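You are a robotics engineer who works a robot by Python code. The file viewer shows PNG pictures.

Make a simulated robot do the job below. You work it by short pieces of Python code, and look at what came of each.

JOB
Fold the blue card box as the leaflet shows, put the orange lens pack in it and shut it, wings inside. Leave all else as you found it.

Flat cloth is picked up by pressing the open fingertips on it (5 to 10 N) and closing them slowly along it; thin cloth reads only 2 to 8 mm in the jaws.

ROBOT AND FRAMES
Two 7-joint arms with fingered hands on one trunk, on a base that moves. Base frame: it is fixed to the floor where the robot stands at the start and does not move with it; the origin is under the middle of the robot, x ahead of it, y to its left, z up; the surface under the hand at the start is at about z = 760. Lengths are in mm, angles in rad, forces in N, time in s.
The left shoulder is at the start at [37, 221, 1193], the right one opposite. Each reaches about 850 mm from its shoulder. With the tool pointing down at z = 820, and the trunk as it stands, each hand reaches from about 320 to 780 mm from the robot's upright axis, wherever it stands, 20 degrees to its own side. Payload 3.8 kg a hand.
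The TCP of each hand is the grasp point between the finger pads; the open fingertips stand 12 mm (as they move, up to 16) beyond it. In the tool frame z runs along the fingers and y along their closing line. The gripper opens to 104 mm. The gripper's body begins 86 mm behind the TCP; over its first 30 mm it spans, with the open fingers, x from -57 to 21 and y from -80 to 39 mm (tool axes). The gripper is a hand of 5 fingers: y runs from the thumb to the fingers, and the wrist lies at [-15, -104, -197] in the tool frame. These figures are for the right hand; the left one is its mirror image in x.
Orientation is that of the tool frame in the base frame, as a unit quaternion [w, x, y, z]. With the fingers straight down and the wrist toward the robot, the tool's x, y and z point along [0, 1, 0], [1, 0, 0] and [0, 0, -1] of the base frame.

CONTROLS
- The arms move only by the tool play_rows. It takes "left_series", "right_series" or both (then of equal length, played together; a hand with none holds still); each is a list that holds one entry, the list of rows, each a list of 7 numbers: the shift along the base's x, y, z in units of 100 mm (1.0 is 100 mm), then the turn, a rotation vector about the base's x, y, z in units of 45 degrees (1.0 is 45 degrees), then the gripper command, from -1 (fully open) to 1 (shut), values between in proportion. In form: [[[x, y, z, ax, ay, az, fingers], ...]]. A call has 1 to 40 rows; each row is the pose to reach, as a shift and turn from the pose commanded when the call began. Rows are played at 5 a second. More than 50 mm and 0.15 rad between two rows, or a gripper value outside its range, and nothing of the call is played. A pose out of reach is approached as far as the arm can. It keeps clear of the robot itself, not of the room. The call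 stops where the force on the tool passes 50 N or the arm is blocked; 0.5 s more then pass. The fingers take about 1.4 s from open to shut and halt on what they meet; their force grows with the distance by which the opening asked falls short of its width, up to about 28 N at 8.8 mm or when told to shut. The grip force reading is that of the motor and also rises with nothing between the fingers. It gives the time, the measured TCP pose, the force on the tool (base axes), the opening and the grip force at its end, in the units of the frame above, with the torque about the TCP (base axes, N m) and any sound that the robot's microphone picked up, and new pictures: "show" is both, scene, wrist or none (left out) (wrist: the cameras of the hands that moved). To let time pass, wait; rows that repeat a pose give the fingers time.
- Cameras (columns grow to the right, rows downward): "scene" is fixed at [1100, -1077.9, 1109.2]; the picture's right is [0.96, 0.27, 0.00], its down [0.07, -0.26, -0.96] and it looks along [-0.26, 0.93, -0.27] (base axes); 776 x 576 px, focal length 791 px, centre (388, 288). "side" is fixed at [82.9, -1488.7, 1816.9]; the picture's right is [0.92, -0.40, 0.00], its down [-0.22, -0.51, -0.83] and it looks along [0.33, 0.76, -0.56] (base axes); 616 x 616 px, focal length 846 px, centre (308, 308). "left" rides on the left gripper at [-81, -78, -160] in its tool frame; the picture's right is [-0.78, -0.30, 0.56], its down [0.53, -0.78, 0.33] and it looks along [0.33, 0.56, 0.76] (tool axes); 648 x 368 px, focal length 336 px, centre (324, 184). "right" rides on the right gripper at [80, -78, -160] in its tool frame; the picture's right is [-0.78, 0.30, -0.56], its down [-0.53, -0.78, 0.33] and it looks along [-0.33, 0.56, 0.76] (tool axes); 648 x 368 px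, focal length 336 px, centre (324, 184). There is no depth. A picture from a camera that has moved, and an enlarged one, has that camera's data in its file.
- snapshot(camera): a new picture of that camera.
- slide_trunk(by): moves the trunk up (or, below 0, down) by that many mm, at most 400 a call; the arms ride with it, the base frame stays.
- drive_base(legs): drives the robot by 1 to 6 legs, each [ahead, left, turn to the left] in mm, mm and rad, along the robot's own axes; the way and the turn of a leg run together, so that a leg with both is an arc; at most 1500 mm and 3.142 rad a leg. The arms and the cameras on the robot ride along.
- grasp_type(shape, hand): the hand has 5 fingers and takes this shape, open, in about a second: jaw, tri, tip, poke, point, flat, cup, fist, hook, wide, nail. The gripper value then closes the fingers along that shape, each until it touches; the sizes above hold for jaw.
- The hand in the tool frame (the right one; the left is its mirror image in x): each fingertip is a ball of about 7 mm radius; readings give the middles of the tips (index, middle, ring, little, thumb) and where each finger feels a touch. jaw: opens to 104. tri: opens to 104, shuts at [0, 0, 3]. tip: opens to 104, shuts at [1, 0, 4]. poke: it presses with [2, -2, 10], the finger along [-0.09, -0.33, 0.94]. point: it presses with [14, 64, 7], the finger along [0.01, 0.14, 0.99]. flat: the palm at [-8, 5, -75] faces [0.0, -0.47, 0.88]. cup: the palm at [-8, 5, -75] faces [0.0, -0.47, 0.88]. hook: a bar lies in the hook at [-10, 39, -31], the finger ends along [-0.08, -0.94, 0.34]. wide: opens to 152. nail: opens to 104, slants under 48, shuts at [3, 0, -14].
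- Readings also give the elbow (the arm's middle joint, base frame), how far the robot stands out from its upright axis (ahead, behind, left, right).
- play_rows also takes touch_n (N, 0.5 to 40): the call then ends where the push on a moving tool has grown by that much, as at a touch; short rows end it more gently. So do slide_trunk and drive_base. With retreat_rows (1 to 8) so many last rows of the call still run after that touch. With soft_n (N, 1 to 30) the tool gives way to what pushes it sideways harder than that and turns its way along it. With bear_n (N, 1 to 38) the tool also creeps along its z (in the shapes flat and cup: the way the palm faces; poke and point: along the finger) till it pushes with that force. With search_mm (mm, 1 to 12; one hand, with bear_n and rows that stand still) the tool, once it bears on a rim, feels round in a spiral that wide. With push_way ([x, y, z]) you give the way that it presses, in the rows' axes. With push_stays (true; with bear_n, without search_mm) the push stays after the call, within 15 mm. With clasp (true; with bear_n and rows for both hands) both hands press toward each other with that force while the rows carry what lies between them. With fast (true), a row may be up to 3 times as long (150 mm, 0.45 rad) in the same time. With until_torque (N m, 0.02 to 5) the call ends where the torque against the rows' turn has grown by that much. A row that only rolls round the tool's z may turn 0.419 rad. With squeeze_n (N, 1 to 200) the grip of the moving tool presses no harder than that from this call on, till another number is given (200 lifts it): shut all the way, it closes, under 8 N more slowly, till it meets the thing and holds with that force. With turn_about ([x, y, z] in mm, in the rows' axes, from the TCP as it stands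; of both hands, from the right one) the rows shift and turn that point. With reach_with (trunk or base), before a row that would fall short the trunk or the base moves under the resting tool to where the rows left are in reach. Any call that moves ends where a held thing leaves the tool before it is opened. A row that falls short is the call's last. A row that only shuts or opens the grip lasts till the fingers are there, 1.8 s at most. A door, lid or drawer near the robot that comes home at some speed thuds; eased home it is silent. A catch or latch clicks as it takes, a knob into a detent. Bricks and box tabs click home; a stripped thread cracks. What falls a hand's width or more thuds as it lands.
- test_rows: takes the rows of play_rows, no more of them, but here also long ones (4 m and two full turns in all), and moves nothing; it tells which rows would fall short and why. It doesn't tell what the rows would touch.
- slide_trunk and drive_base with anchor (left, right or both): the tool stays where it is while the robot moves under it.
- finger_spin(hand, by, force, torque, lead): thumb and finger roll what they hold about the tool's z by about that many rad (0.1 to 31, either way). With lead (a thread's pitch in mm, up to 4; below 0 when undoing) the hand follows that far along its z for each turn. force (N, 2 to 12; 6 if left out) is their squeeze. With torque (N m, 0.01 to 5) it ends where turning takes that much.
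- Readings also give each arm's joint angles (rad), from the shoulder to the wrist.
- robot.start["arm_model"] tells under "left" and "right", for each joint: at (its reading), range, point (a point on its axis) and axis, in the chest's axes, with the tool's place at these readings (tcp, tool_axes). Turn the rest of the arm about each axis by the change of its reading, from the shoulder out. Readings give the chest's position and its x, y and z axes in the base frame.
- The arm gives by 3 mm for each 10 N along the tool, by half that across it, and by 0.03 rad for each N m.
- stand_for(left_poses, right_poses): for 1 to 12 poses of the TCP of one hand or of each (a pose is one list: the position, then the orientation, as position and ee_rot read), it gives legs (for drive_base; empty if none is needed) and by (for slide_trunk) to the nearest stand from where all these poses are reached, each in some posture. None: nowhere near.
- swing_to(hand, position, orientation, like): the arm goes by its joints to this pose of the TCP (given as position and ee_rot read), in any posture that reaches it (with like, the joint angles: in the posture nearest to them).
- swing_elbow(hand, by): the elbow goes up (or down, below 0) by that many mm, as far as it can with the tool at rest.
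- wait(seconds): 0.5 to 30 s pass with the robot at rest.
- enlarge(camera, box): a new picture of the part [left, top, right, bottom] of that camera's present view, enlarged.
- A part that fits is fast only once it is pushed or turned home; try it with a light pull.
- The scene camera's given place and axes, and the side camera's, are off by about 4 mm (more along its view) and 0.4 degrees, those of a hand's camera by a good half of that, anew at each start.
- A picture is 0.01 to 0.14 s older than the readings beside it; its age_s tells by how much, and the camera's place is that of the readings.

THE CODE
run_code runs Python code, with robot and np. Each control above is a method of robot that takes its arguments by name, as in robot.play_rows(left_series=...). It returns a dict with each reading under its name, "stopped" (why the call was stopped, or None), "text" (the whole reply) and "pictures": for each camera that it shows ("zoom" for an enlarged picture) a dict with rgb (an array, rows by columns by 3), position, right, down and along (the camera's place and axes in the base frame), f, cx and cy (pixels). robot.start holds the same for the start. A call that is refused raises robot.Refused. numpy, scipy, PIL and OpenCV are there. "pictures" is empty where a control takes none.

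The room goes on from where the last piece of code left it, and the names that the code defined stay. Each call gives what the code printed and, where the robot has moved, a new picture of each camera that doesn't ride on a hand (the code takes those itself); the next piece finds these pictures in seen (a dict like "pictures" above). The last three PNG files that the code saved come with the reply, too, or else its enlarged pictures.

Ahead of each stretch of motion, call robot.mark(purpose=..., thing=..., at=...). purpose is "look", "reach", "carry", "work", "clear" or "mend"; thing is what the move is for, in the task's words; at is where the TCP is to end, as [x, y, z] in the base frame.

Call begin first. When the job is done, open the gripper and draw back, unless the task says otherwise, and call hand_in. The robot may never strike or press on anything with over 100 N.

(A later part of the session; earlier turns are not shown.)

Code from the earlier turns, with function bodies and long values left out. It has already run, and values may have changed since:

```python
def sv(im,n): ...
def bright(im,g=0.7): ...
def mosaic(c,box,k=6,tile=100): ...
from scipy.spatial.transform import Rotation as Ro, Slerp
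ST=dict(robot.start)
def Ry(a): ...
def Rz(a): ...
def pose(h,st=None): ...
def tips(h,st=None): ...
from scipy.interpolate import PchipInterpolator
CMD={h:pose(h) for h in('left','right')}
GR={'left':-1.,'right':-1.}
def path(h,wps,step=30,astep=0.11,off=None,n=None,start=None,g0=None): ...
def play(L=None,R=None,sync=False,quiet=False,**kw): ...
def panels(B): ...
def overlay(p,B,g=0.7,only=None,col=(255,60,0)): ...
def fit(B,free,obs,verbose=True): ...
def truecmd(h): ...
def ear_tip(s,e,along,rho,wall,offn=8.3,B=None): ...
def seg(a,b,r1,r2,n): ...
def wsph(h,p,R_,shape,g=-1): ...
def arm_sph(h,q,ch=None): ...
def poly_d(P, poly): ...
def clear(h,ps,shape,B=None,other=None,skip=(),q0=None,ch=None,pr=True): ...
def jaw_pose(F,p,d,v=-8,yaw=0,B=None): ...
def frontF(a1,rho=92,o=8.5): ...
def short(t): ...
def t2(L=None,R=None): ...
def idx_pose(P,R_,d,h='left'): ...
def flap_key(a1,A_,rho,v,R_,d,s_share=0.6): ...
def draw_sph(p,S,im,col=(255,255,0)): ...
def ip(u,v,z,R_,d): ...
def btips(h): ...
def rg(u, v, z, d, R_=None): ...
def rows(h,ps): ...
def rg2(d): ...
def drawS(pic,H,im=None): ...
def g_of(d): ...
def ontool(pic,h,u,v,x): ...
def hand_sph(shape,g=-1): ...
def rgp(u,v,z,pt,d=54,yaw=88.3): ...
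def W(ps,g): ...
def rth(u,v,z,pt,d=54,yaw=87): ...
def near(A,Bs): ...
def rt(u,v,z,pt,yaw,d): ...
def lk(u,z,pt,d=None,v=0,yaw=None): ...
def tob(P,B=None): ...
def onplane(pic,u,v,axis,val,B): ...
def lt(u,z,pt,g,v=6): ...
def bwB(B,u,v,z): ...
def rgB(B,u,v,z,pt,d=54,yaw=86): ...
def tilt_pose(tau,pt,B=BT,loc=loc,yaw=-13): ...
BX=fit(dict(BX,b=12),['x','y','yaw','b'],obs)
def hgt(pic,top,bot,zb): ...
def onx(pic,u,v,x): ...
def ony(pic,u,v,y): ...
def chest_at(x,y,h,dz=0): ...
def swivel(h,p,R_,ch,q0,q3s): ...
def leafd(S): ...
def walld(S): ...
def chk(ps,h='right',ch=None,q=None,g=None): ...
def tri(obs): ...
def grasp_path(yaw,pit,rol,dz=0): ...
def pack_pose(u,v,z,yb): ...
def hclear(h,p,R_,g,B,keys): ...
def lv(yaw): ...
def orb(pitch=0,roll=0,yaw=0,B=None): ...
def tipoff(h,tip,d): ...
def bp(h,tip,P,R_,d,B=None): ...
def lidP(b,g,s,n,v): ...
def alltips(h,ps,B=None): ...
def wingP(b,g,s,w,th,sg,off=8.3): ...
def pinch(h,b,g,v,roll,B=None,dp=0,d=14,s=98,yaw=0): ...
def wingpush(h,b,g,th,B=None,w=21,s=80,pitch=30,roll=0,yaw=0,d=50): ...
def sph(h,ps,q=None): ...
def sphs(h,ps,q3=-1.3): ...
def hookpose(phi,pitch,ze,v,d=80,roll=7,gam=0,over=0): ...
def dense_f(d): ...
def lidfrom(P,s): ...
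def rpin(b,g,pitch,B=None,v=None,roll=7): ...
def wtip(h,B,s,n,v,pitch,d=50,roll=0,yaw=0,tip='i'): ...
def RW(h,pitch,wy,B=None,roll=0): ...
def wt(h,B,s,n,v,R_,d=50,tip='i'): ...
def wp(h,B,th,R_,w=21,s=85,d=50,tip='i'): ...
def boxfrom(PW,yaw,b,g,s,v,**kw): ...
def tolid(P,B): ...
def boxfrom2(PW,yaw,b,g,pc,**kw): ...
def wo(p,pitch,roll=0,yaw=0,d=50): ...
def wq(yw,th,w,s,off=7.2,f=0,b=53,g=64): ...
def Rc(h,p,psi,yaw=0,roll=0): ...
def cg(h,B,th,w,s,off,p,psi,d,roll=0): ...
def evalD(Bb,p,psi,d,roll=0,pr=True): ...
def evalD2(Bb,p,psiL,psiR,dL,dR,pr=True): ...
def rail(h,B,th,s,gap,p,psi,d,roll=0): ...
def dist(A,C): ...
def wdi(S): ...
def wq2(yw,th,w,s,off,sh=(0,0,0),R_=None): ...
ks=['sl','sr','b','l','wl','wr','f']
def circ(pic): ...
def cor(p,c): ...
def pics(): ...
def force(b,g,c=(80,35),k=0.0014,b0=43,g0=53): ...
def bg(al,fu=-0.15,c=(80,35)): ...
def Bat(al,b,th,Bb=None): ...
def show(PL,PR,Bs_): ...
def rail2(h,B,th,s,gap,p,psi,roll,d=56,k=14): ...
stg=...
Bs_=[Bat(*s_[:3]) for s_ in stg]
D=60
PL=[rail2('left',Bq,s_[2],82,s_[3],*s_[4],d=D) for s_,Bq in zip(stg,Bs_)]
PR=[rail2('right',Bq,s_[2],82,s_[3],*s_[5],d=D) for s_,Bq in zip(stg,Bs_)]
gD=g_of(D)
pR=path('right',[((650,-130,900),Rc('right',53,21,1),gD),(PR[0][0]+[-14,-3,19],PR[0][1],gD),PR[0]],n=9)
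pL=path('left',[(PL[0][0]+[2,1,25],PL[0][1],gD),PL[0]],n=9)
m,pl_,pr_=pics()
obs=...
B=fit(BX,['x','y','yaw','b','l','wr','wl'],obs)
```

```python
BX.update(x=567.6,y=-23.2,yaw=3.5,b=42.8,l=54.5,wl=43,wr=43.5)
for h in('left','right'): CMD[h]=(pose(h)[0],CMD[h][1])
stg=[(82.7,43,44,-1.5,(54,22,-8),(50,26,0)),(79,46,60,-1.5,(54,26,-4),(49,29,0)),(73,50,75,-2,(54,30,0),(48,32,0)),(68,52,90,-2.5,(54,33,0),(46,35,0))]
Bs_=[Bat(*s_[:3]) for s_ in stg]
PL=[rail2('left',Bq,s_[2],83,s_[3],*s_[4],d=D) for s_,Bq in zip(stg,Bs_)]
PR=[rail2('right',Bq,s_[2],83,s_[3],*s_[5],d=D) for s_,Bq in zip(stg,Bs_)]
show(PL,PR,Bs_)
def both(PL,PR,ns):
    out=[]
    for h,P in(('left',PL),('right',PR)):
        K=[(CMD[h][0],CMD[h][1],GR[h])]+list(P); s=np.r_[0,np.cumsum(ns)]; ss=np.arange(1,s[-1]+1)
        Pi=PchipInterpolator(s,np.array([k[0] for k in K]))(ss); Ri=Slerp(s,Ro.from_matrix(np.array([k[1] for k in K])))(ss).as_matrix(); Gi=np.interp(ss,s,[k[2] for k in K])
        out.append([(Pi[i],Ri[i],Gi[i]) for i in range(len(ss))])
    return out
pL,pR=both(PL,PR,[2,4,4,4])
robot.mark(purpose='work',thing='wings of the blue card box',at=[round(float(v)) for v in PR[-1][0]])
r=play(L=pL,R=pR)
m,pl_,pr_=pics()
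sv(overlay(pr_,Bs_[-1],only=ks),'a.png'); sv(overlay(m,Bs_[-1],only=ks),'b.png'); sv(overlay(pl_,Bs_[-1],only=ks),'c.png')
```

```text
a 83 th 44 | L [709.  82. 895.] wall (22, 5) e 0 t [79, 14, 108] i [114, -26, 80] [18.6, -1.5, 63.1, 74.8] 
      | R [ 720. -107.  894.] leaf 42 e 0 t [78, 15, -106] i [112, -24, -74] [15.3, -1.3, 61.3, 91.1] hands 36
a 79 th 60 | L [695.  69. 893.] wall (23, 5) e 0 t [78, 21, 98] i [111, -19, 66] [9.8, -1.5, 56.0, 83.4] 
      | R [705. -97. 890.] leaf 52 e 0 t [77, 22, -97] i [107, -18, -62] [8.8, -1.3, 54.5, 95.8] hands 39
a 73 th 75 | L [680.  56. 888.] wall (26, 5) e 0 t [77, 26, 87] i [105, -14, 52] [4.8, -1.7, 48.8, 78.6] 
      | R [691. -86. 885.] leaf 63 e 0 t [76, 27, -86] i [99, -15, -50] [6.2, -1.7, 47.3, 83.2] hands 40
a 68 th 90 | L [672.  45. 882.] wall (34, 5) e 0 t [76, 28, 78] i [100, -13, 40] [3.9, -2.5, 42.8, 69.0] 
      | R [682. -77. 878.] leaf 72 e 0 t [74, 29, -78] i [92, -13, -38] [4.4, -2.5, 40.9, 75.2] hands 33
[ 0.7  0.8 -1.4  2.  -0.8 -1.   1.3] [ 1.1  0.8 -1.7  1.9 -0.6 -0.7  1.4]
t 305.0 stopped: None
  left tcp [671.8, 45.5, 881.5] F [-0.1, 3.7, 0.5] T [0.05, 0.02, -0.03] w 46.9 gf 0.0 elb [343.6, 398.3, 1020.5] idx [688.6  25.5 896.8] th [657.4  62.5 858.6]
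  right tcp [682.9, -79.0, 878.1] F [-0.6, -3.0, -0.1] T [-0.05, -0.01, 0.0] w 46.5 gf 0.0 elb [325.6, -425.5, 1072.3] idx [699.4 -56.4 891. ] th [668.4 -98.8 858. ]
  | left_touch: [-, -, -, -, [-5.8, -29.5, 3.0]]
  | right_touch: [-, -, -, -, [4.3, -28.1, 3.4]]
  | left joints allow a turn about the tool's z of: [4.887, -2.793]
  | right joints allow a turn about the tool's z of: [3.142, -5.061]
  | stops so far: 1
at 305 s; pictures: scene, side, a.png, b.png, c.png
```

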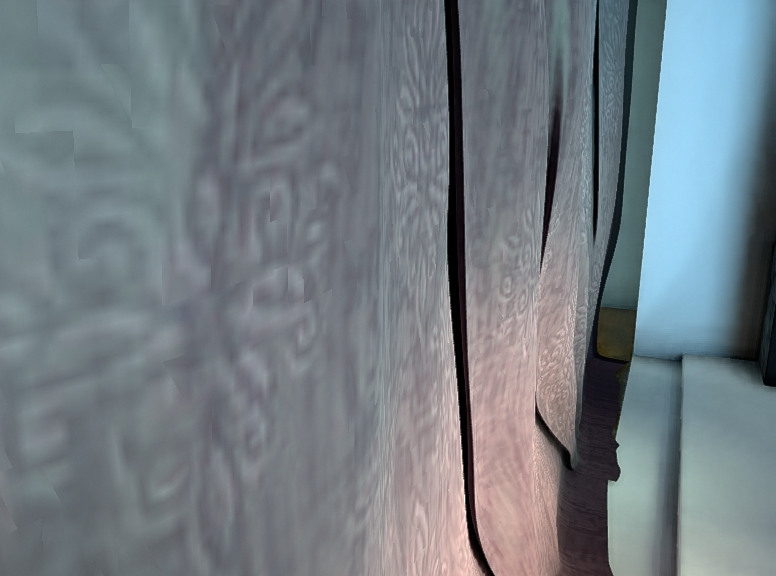

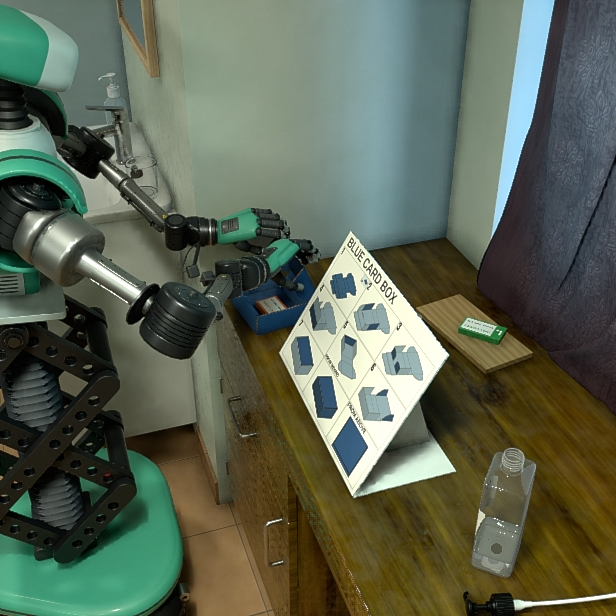

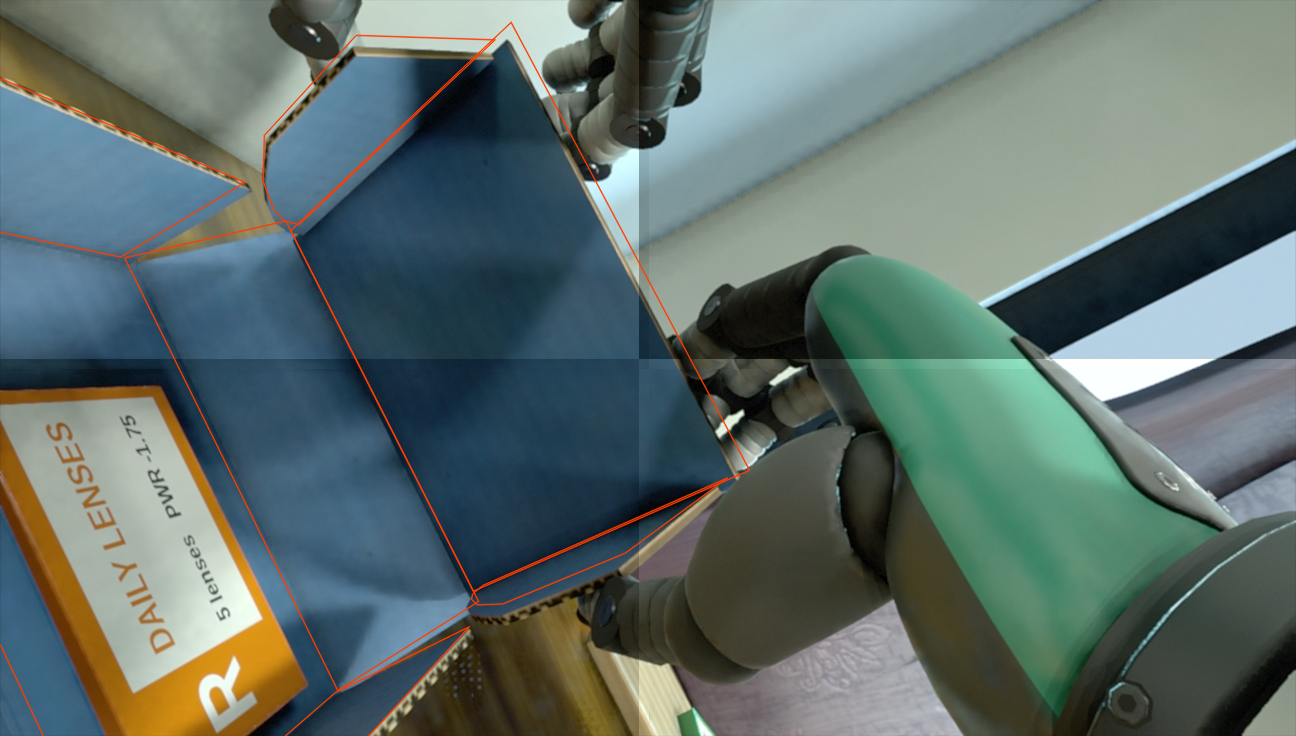

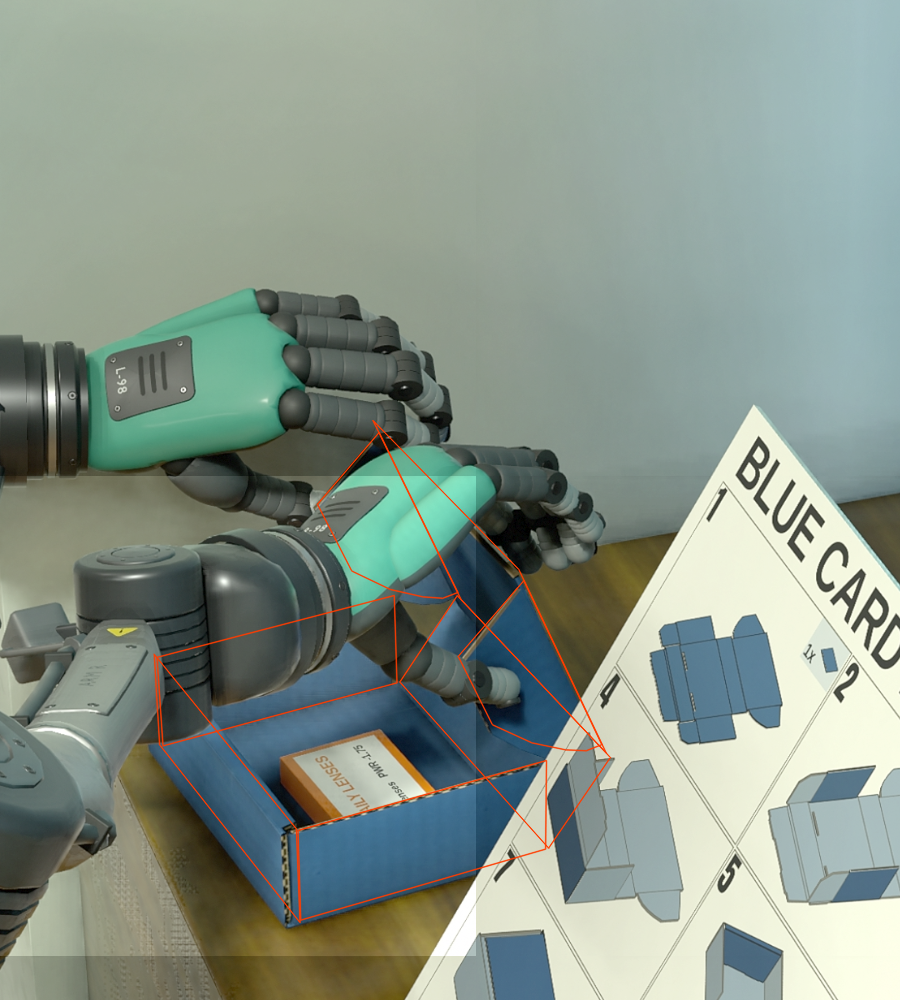

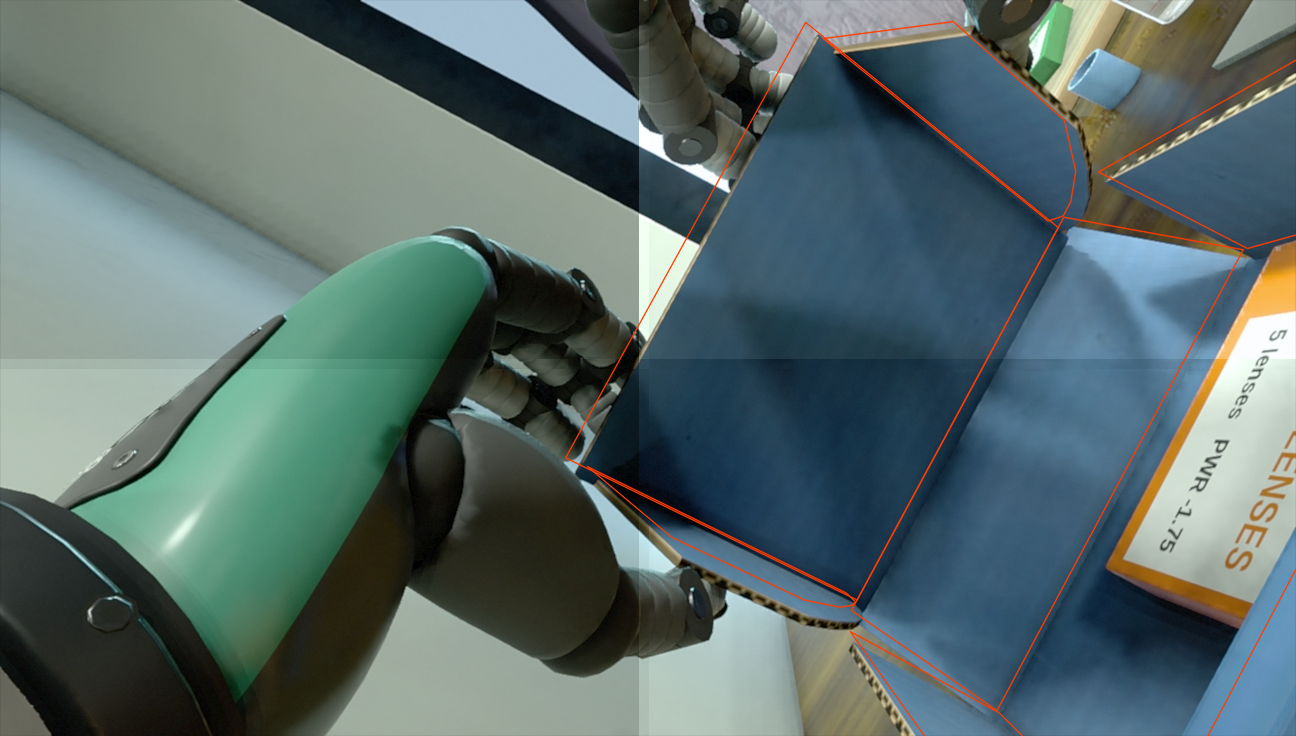

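```python
obs=[(pr_,'wl',5,354,51),(pr_,'wl',4,268,142),(pr_,'wl',6,492,55),(pr_,'l',1,508,41),(pr_,'b',1,293,231),(pr_,'sl',2,249,185),(pr_,'wr',5,620,572),(pr_,'wr',6,720,489),(pr_,'l',2,737,476),(pr_,'sr',2,470,632),(pr_,'base',2,339,690),
(pl_,'wr',5,972,32),(pl_,'wr',4,1076,120),(pl_,'wr',6,835,51),(pl_,'l',2,817,38),(pl_,'b',2,1070,228),(pl_,'sr',2,1108,178),(pl_,'l',1,576,474),(pl_,'wl',6,595,483),(pl_,'wl',5,678,562),(pl_,'sl',2,852,647),
(m,'sr',3,289,831),(m,'sr',0,290,924),(m,'l',2,519,575)]
B=fit(Bs_[-1],['x','y','yaw','b','l','wr','wl'],obs)
Bz=fit(Bs_[-1],['x','y','z','yaw','b','l','wr','wl','sl','sr'],obs)
for h in('left','right'): print(h,[tolid(t,B).tolist() for t in np.array(tips(h,ST))[[0,4]]],(pose(h)[0]-CMD[h][0]).round(1))
sv(overlay(pr_,B,only=ks),'a.png'); sv(overlay(pl_,B,only=ks),'c.png')
```

```text
{'x': 567.2, 'y': -19.5, 'yaw': 2.0, 'b': 44.7, 'l': 67.3, 'wr': 83.7, 'wl': 87.6} res [-1.3, -1.6, -1.8, -0.1, -1.3, -0.1, -1.4, -0.9, -2.2, -0.1, -0.4, -1.0, -0.8, -1.0, -2.2, -2.4, -0.9, -0.9, -1.4, -1.5, -2.0, 0.5, -0.7, -1.8, 0.6, 0.2, -0.8, -0.0, -0.6, -0.8, 0.3, -1.6, -1.9, -2.1, 1.2, -2.7, 1.8, -3.0, 0.5, -2.7, -1.3, -4.8, 0.1, -1.8, 0.9, -3.3, 1.6, 0.1]
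{'x': 570.3, 'y': -17.3, 'z': 759.8, 'yaw': 1.1, 'b': 48.7, 'l': 63.5, 'wr': 82.9, 'wl': 87.5, 'sl': 85.5, 'sr': 87.4} res [-0.9, -1.5, -1.0, -0.0, -1.0, 0.3, -1.2, -0.5, -0.9, 0.5, -0.9, -1.3, -1.2, -1.1, -2.4, -2.7, -1.1, -1.2, -2.2, -0.2, -2.9, 0.3, -0.6, -1.8, 0.9, 0.1, -0.9, 0.0, -0.7, -0.8, 0.6, -1.9, -0.4, -1.3, 1.2, -2.5, 1.9, -2.8, 0.2, -2.2, -1.7, -2.4, 1.6, -0.8, 2.0, -3.1, 0.7, 0.0]
left [[105.0, -8.0, 40.7], [80.8, 34.0, 78.8]] [-0.3  0.9 -0.7]
right [[96.6, -13.2, -41.5], [78.2, 29.2, -82.8]] [ 1.4 -2.3  0.2]
at 305 s; pictures: a.png, c.png
```

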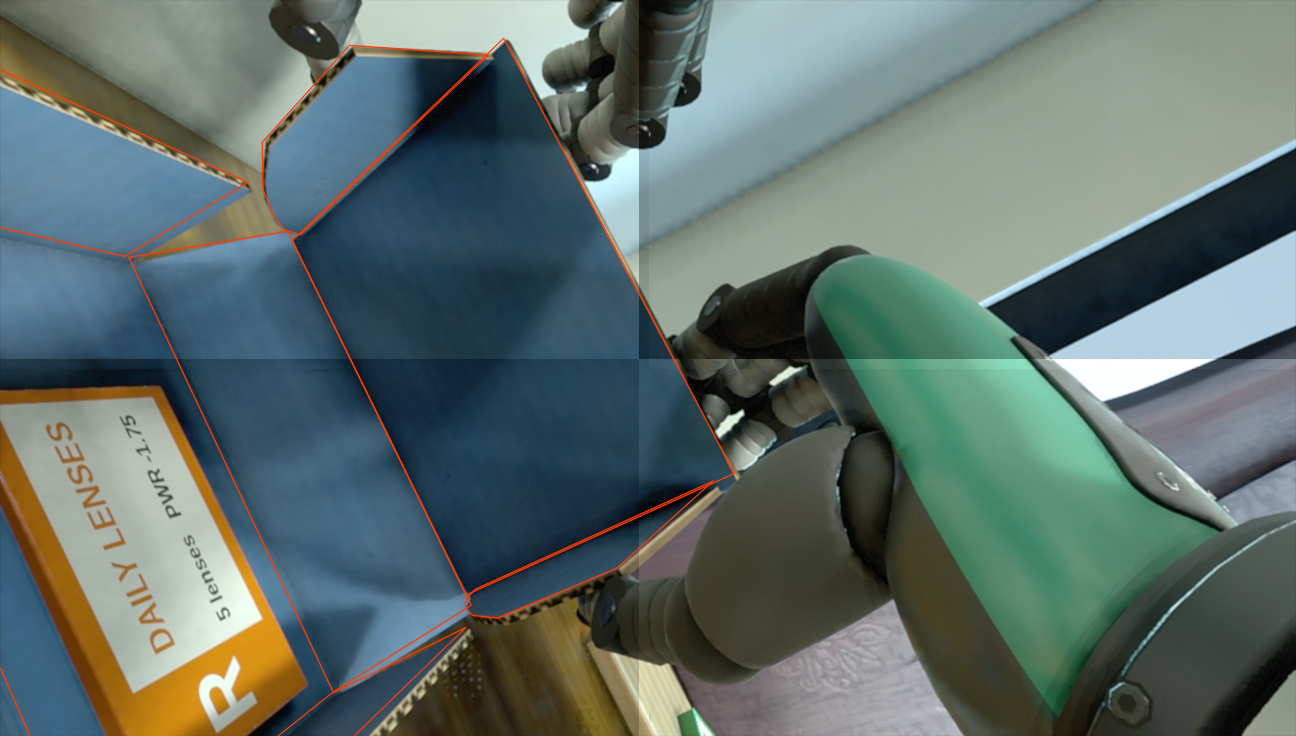

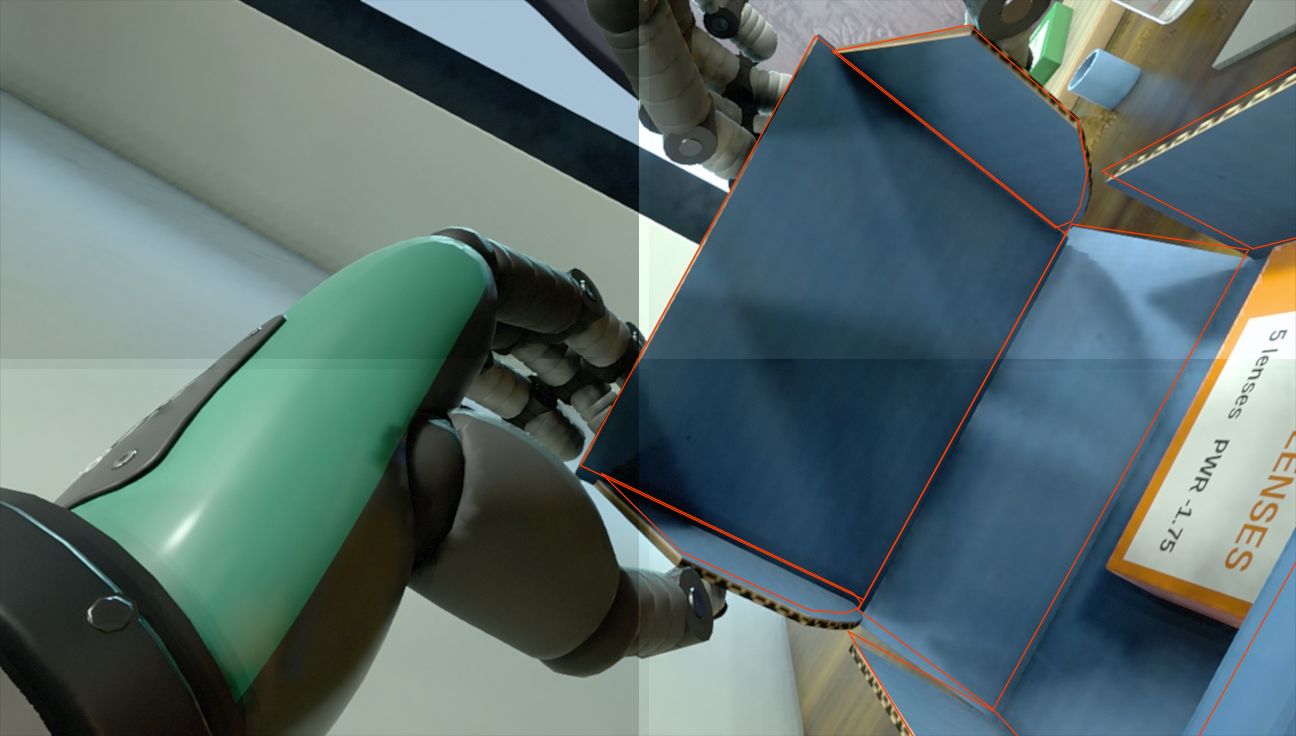

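```python
BX.update(x=568.3,y=-19,yaw=1.8,b=46.3,l=65.8,wl=87,wr=83,sl=88,sr=88)
TL={}
for h in('left','right'):
    TL[h]=tolid(CMD[h][0]+CMD[h][1]@tipoff(h,'t',D),BX); print(h,TL[h])
Rhold={h:CMD[h][1].copy() for h in('left','right')}
def hold(h,Bq,dv,dp=0,d=D,ds=0,dn=0):
    sg=1 if h=='left' else -1; s,n,v=TL[h]
    R_=Rz(Bq['yaw'])@Ry(-dp)@Rz(-Bq['yaw'])@Rhold[h]
    return bp(h,'t',lidP(Bq['b'],Bq['l'],s+ds,n+dn,v-sg*dv),R_,d,Bq)
stg=[(66,48,3.5,0),(61,52,3.5,1),(52,58,3.5,3),(43,63,3.5,6),(35,67,3.5,8),(28,71,3.5,10),(23,74,3.5,10)]
Bs_=[Bat(s_[0],s_[1],90) for s_ in stg]
PL=[hold('left',Bq,s_[2],s_[3]*0.5) for s_,Bq in zip(stg,Bs_)]; PR=[hold('right',Bq,s_[2],s_[3]) for s_,Bq in zip(stg,Bs_)]
show(PL,PR,Bs_)
pL,pR=both(PL[:2],PR[:2],[3,3])
robot.mark(purpose='work',thing='lid and wings of the blue card box',at=[round(float(v)) for v in PR[1][0]])
r=play(L=pL,R=pR)
m,pl_,pr_=pics()
sv(bright(pr_['rgb'],0.6),'a.png'); sv(overlay(m,Bs_[1],only=ks),'b.png'); sv(bright(pl_['rgb'],0.6),'c.png')
```

```text
left [81.4 33.2 76.2]
right [ 78.1  30.1 -78.9]
a 66 th 90 | L [669.  41. 881.] wall (39, 5) e 0 t [81, 33, 73] i [103, -9, 36] [0.7, -7.4, 41.9, 64.3] 
      | R [678. -73. 877.] leaf 76 e 0 t [78, 30, -75] i [94, -12, -35] [3.2, -4.7, 40.0, 73.6] hands 26
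a 61 th 90 | L [661.  41. 878.] wall (43, 7) e 0 t [81, 33, 73] i [100, -11, 36] [2.3, -7.4, 38.4, 57.3] 
      | R [670. -74. 874.] leaf 77 e 0 t [78, 30, -75] i [91, -13, -35] [4.2, -4.7, 36.8, 66.2] hands 26
a 52 th 90 | L [649.  40. 869.] wall (46, 7) e 0 t [81, 33, 73] i [93, -13, 36] [4.4, -7.4, 30.0, 44.2] 
      | R [658. -74. 867.] leaf 77 e 0 t [78, 30, -75] i [86, -14, -35] [5.5, -4.7, 29.1, 52.3] hands 25
a 43 th 90 | L [639.  40. 859.] wall (51, 7) e 0 t [81, 33, 73] i [87, -14, 36] [5.6, -7.4, 19.8, 30.5] 
      | R [647. -74. 858.] leaf 77 e 0 t [78, 30, -75] i [81, -15, -35] [6.1, -4.7, 19.4, 37.3] hands 24
a 35 th 90 | L [632.  40. 849.] wall (54, 7) e 0 t [81, 33, 73] i [82, -15, 36] [6.0, -7.4, 9.7, 18.7] 
      | R [640. -75. 849.] leaf 76 e 0 t [78, 30, -75] i [77, -15, -35] [6.2, -4.7, 9.8, 24.7] hands 23
a 28 th 90 | L [626.  40. 840.] wall (58, 7) e 0 t [81, 33, 73] i [76, -14, 36] [5.7, -7.4, 0.8, 7.6] 
      | R [634. -75. 840.] leaf 76 e 0 t [78, 30, -75] i [73, -14, -35] [5.9, -4.7, 1.1, 13.8] hands 23
a 23 th 90 | L [623.  40. 833.] wall (59, 7) e 0 t [81, 33, 73] i [72, -14, 36] [5.1, -7.4, -5.7, 0.2] 
      | R [631. -75. 834.] leaf 75 e 0 t [78, 30, -75] i [69, -14, -35] [5.2, -4.7, -4.9, 7.1] hands 23
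[ 0.6  0.8 -1.5  1.9 -1.1 -1.1  1.5] [ 0.9  0.8 -1.7  1.8 -1.1 -0.8  1.6]
  ! left off by [ 2.5  1.3 -1.1]
t 306.8 stopped: None
  left tcp [663.7, 42.0, 876.6] F [-0.3, 3.3, 0.7] T [0.05, 0.02, -0.04] w 46.0 gf 0.0 elb [343.6, 395.8, 1016.4] idx [680.3  22.  892.1] th [650.5  58.2 855.1]
  right tcp [671.4, -76.0, 873.2] F [0.5, -3.1, 0.7] T [-0.06, 0.02, 0.01] w 45.0 gf 0.2 elb [318.9, -425.6, 1068.0] idx [687.5 -53.2 886.3] th [657.9 -94.9 852.5]
  | left_touch: [-, -, -, -, [-5.8, -26.2, 2.9]]
  | right_touch: [-, -, -, -, [5.3, -26.7, 2.9]]
  | left joints allow a turn about the tool's z of: [4.887, -2.793]
  | right joints allow a turn about the tool's z of: [3.142, -5.061]
  | stops so far: 1
at 307 s; pictures: scene, side, a.png, b.png, c.png
```

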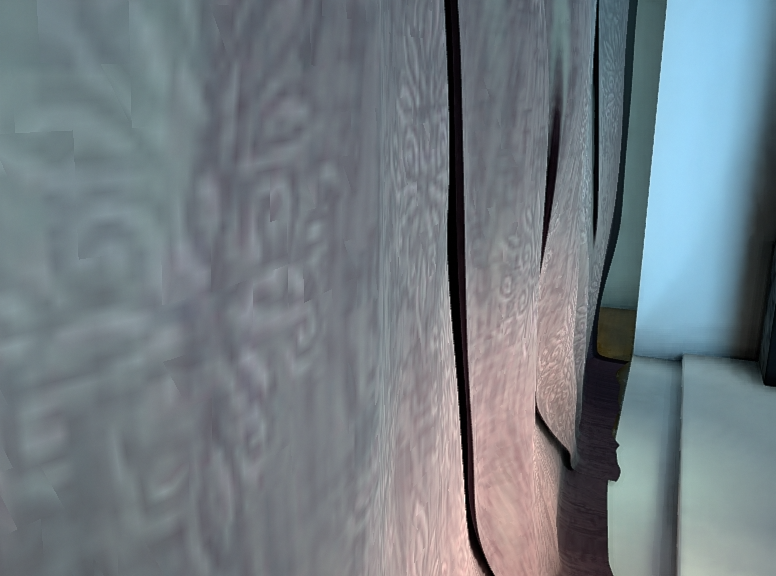

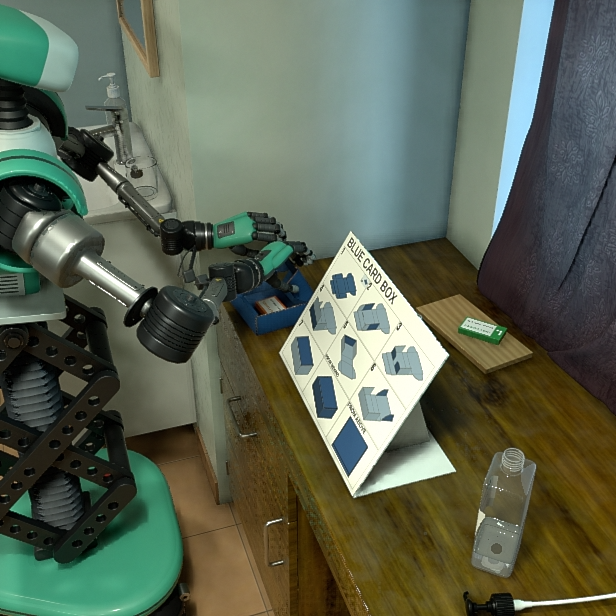

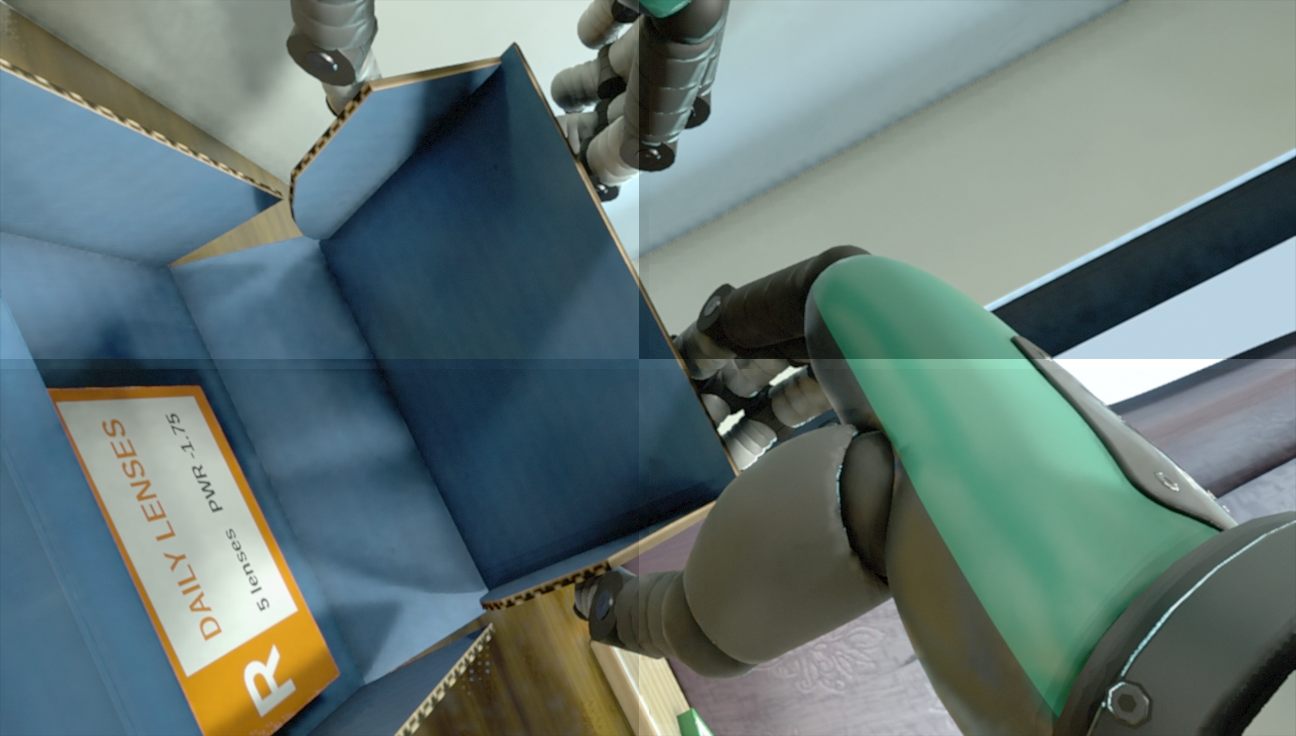

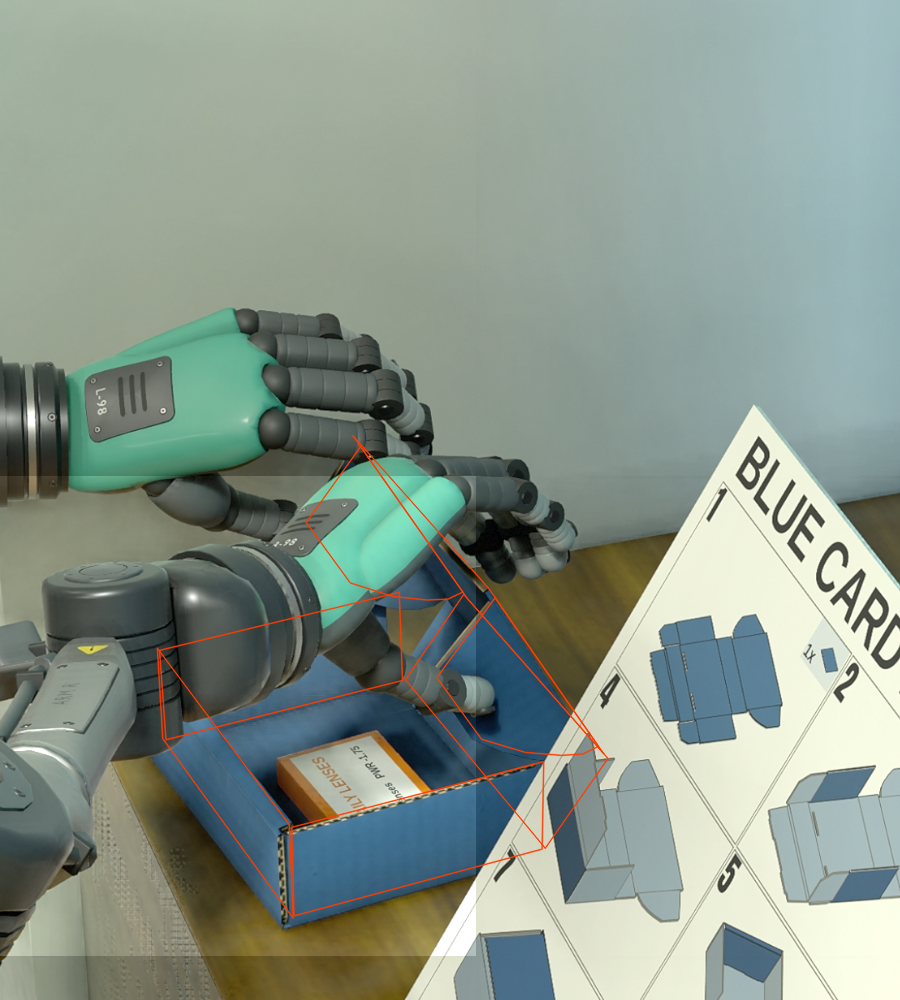

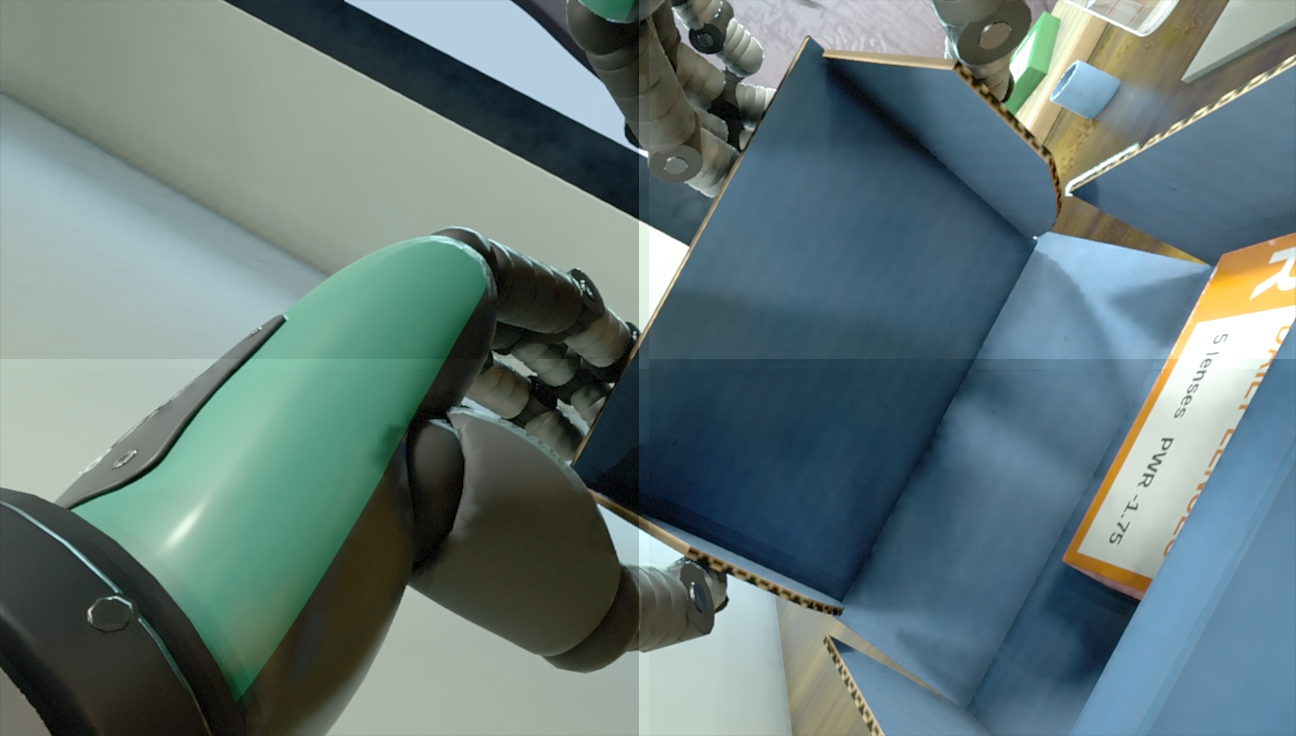

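```python
lf=mosaic('side',[275,320,415,500],k=6)
sv(lf['rgb'],'a.png')
obs=[(pr_,'wl',5,368,86),(pr_,'wl',4,295,175),(pr_,'wl',6,500,61),(pr_,'l',1,516,43),(pr_,'b',1,314,236),(pr_,'sl',2,283,196),(pr_,'wr',5,608,565),(pr_,'wr',6,722,502),(pr_,'sr',2,490,627),(pr_,'base',2,363,682),(pr_,'base',1,168,265),
(pl_,'wr',5,956,66),(pl_,'wr',4,1048,156),(pl_,'wr',6,825,53),(pl_,'l',2,808,37),(pl_,'b',2,1047,233),(pl_,'sr',2,1069,191),(pl_,'wl',6,592,492),(pl_,'wl',5,688,552),(pl_,'sl',2,827,639),(pl_,'base',1,968,707),
(m,'sr',3,284,831),(m,'sr',0,286,925),(m,'l',2,487,594)]
B=fit(Bs_[1],['x','y','yaw','b','l','wr','wl','sl','sr'],obs)
for h in('left','right'): print(h,[tolid(t,B).tolist() for t in np.array(tips(h,ST))[[0,4]]],(pose(h)[0]-CMD[h][0]).round(1))
sv(overlay(pr_,B,only=ks+['i','base']),'b.png'); sv(overlay(pl_,B,only=ks+['i','base']),'c.png')
```

```text
{'x': 566.5, 'y': -18.9, 'yaw': 1.4, 'b': 48.4, 'l': 69.6, 'wr': 92.6, 'wl': 97.0, 'sl': 86.4, 'sr': 89.0} res [-1.7, -0.9, -2.9, 0.4, -2.0, 0.1, -2.4, 0.3, -0.6, 0.6, -2.4, -2.1, -1.9, -0.5, -1.1, -2.1, -1.8, -0.4, -2.9, 2.0, -2.4, 0.3, -0.9, -1.2, 0.7, -0.2, -0.8, 0.3, -0.7, 0.2, -2.1, -2.4, -0.9, -2.6, -0.4, -3.5, 0.4, -2.9, -1.9, -4.0, -1.8, -3.9, 0.5, -1.7, 0.9, -3.6, 2.1, -2.1]
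left [[100.2, -10.6, 38.2], [81.1, 32.3, 75.1]] [ 2.5  1.3 -1.1]
right [[92.5, -12.6, -37.2], [77.1, 30.3, -78.1]] [ 0.9 -2.4 -0.8]
at 307 s; pictures: a.png, b.png, c.png
```

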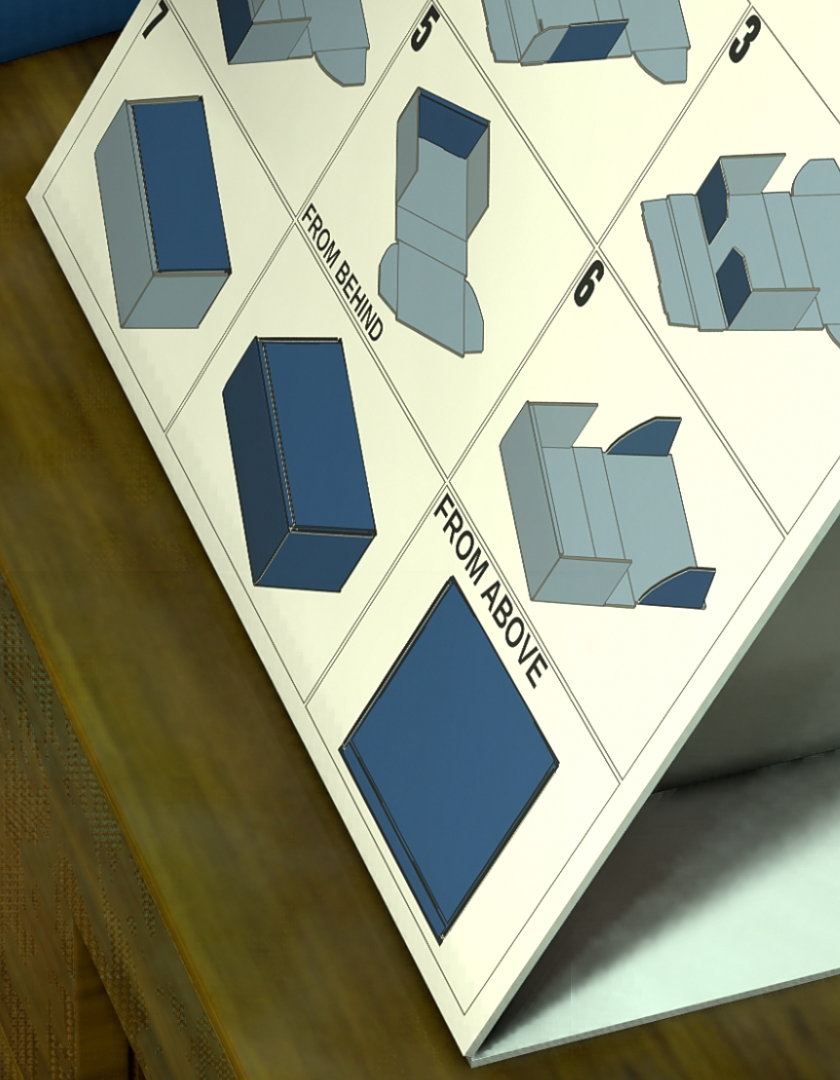

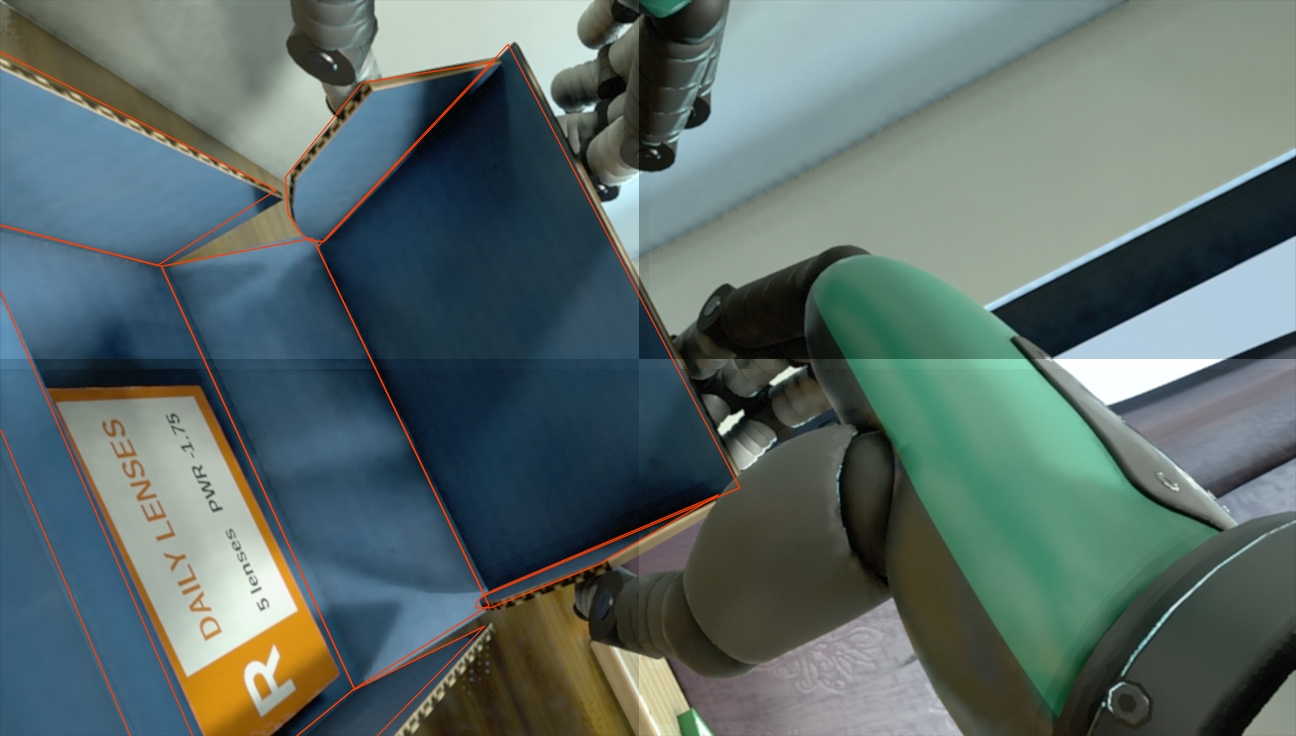

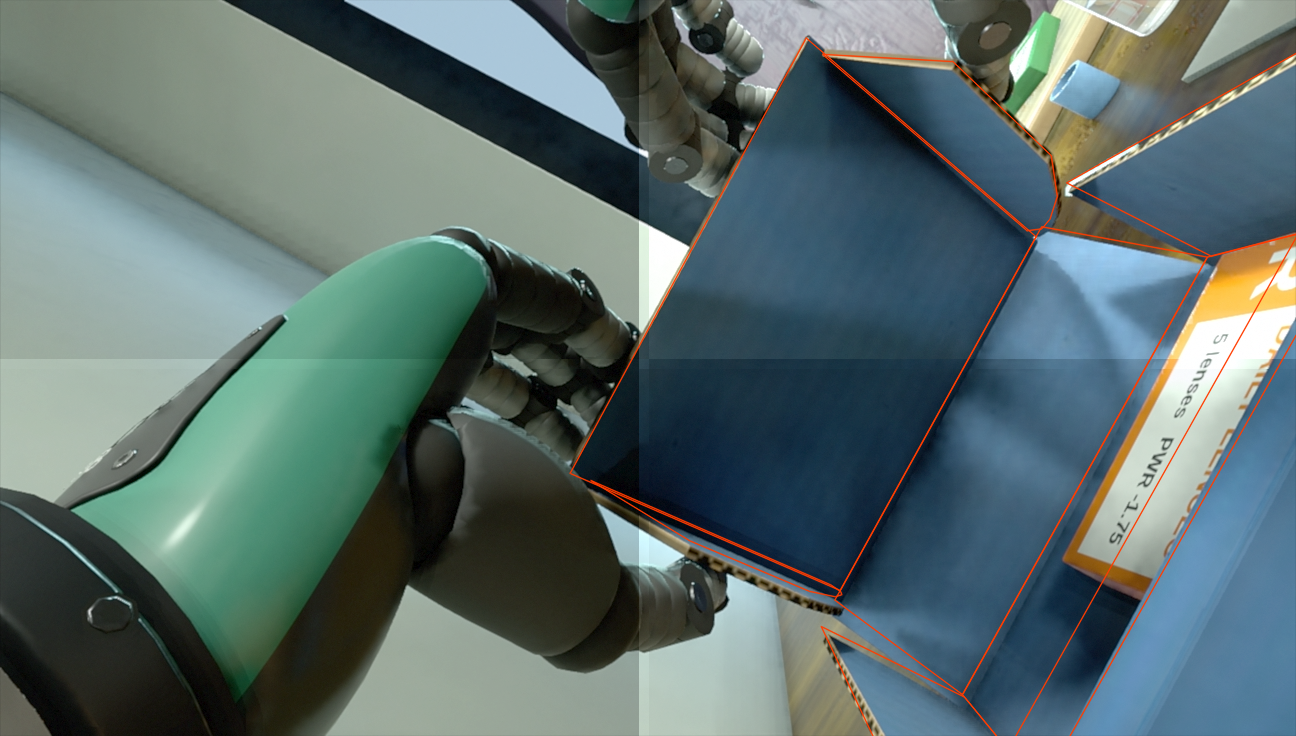

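```python
BX.update(x=566.8,y=-18.9,yaw=1.4,b=49.5,l=68.6,wl=95,wr=92,sl=88,sr=88.5)
for h in('left','right'):
    TL[h]=tolid(CMD[h][0]+CMD[h][1]@tipoff(h,'t',D),BX); print(h,TL[h]); Rhold[h]=CMD[h][1].copy()
stg=[(52,56.5,0,0),(43,61.5,-0.3,1),(36,65.5,-0.8,2),(31,68.5,-1,2)]
Bs_=[Bat(s_[0],s_[1],90) for s_ in stg]
PL=[hold('left',Bq,s_[2],-s_[3]) for s_,Bq in zip(stg,Bs_)]; PR=[hold('right',Bq,s_[2],0) for s_,Bq in zip(stg,Bs_)]
show(PL,PR,Bs_)
pL,pR=both(PL,PR,[3,3,2,2])
robot.mark(purpose='work',thing='lid of the blue card box, wings inside',at=[round(float(v)) for v in PR[-1][0]])
r=play(L=pL,R=pR)
m,pl_,pr_=pics()
sv(bright(pr_['rgb'],0.6),'a.png'); sv(overlay(m,Bs_[-1],only=ks),'b.png'); sv(bright(pl_['rgb'],0.6),'c.png')
```

```text
left [82.3 34.4 73.1]
right [ 78.6  30.4 -74.9]
a 52 th 90 | L [648.  40. 868.] wall (46, 7) e 0 t [82, 34, 73] i [93, -12, 36] [3.6, -7.0, 29.2, 44.3] 
      | R [657. -74. 866.] leaf 77 e 0 t [79, 30, -75] i [85, -14, -34] [5.2, -5.2, 28.6, 54.0] hands 26
a 43 th 90 | L [639.  40. 858.] wall (49, 7) e 0 t [82, 34, 73] i [85, -13, 37] [4.8, -6.7, 18.8, 32.9] 
      | R [648. -74. 856.] leaf 77 e 0 t [79, 30, -75] i [78, -14, -35] [5.7, -4.9, 18.9, 41.8] hands 26
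a 36 th 90 | L [633.  41. 849.] wall (51, 7) e 0 t [82, 34, 74] i [78, -13, 37] [4.8, -6.2, 9.9, 23.6] 
      | R [641. -75. 848.] leaf 76 e 0 t [79, 30, -76] i [73, -14, -35] [5.3, -4.4, 10.7, 32.1] hands 26
a 31 th 90 | L [629.  41. 842.] wall (53, 7) e 0 t [82, 34, 74] i [74, -13, 38] [4.2, -6.0, 3.5, 16.2] 
      | R [637. -75. 842.] leaf 76 e 0 t [79, 30, -76] i [69, -13, -35] [4.6, -4.2, 4.5, 24.9] hands 27
[ 0.6  0.8 -1.4  2.  -0.9 -1.1  1.4] [ 1.   0.8 -1.7  1.9 -0.8 -0.7  1.4]
  ! right off by [-0.1 -2.5 -2. ]
t 309.3 stopped: None
  left tcp [628.8, 41.5, 842.9] F [1.0, 2.0, 0.3] T [0.06, 0.02, -0.03] w 46.1 gf 0.1 elb [328.1, 396.4, 1004.7] idx [646.   21.5 857.7] th [614.1  56.9 820.4]
  right tcp [637.3, -77.8, 839.7] F [0.5, -2.9, 0.3] T [-0.09, -0.02, 0.02] w 45.3 gf 0.0 elb [305.1, -426.8, 1050.0] idx [653.5 -55.1 852.7] th [623.7 -96.7 819.1]
  | left_touch: [-, -, -, -, [-4.7, -27.4, 3.1]]
  | right_touch: [-, -, -, -, [5.2, -27.6, 3.0]]
  | left joints allow a turn about the tool's z of: [4.887, -2.793]
  | right joints allow a turn about the tool's z of: [3.142, -1.396]
  | stops so far: 1
at 309 s; pictures: scene, side, a.png, b.png, c.png
```

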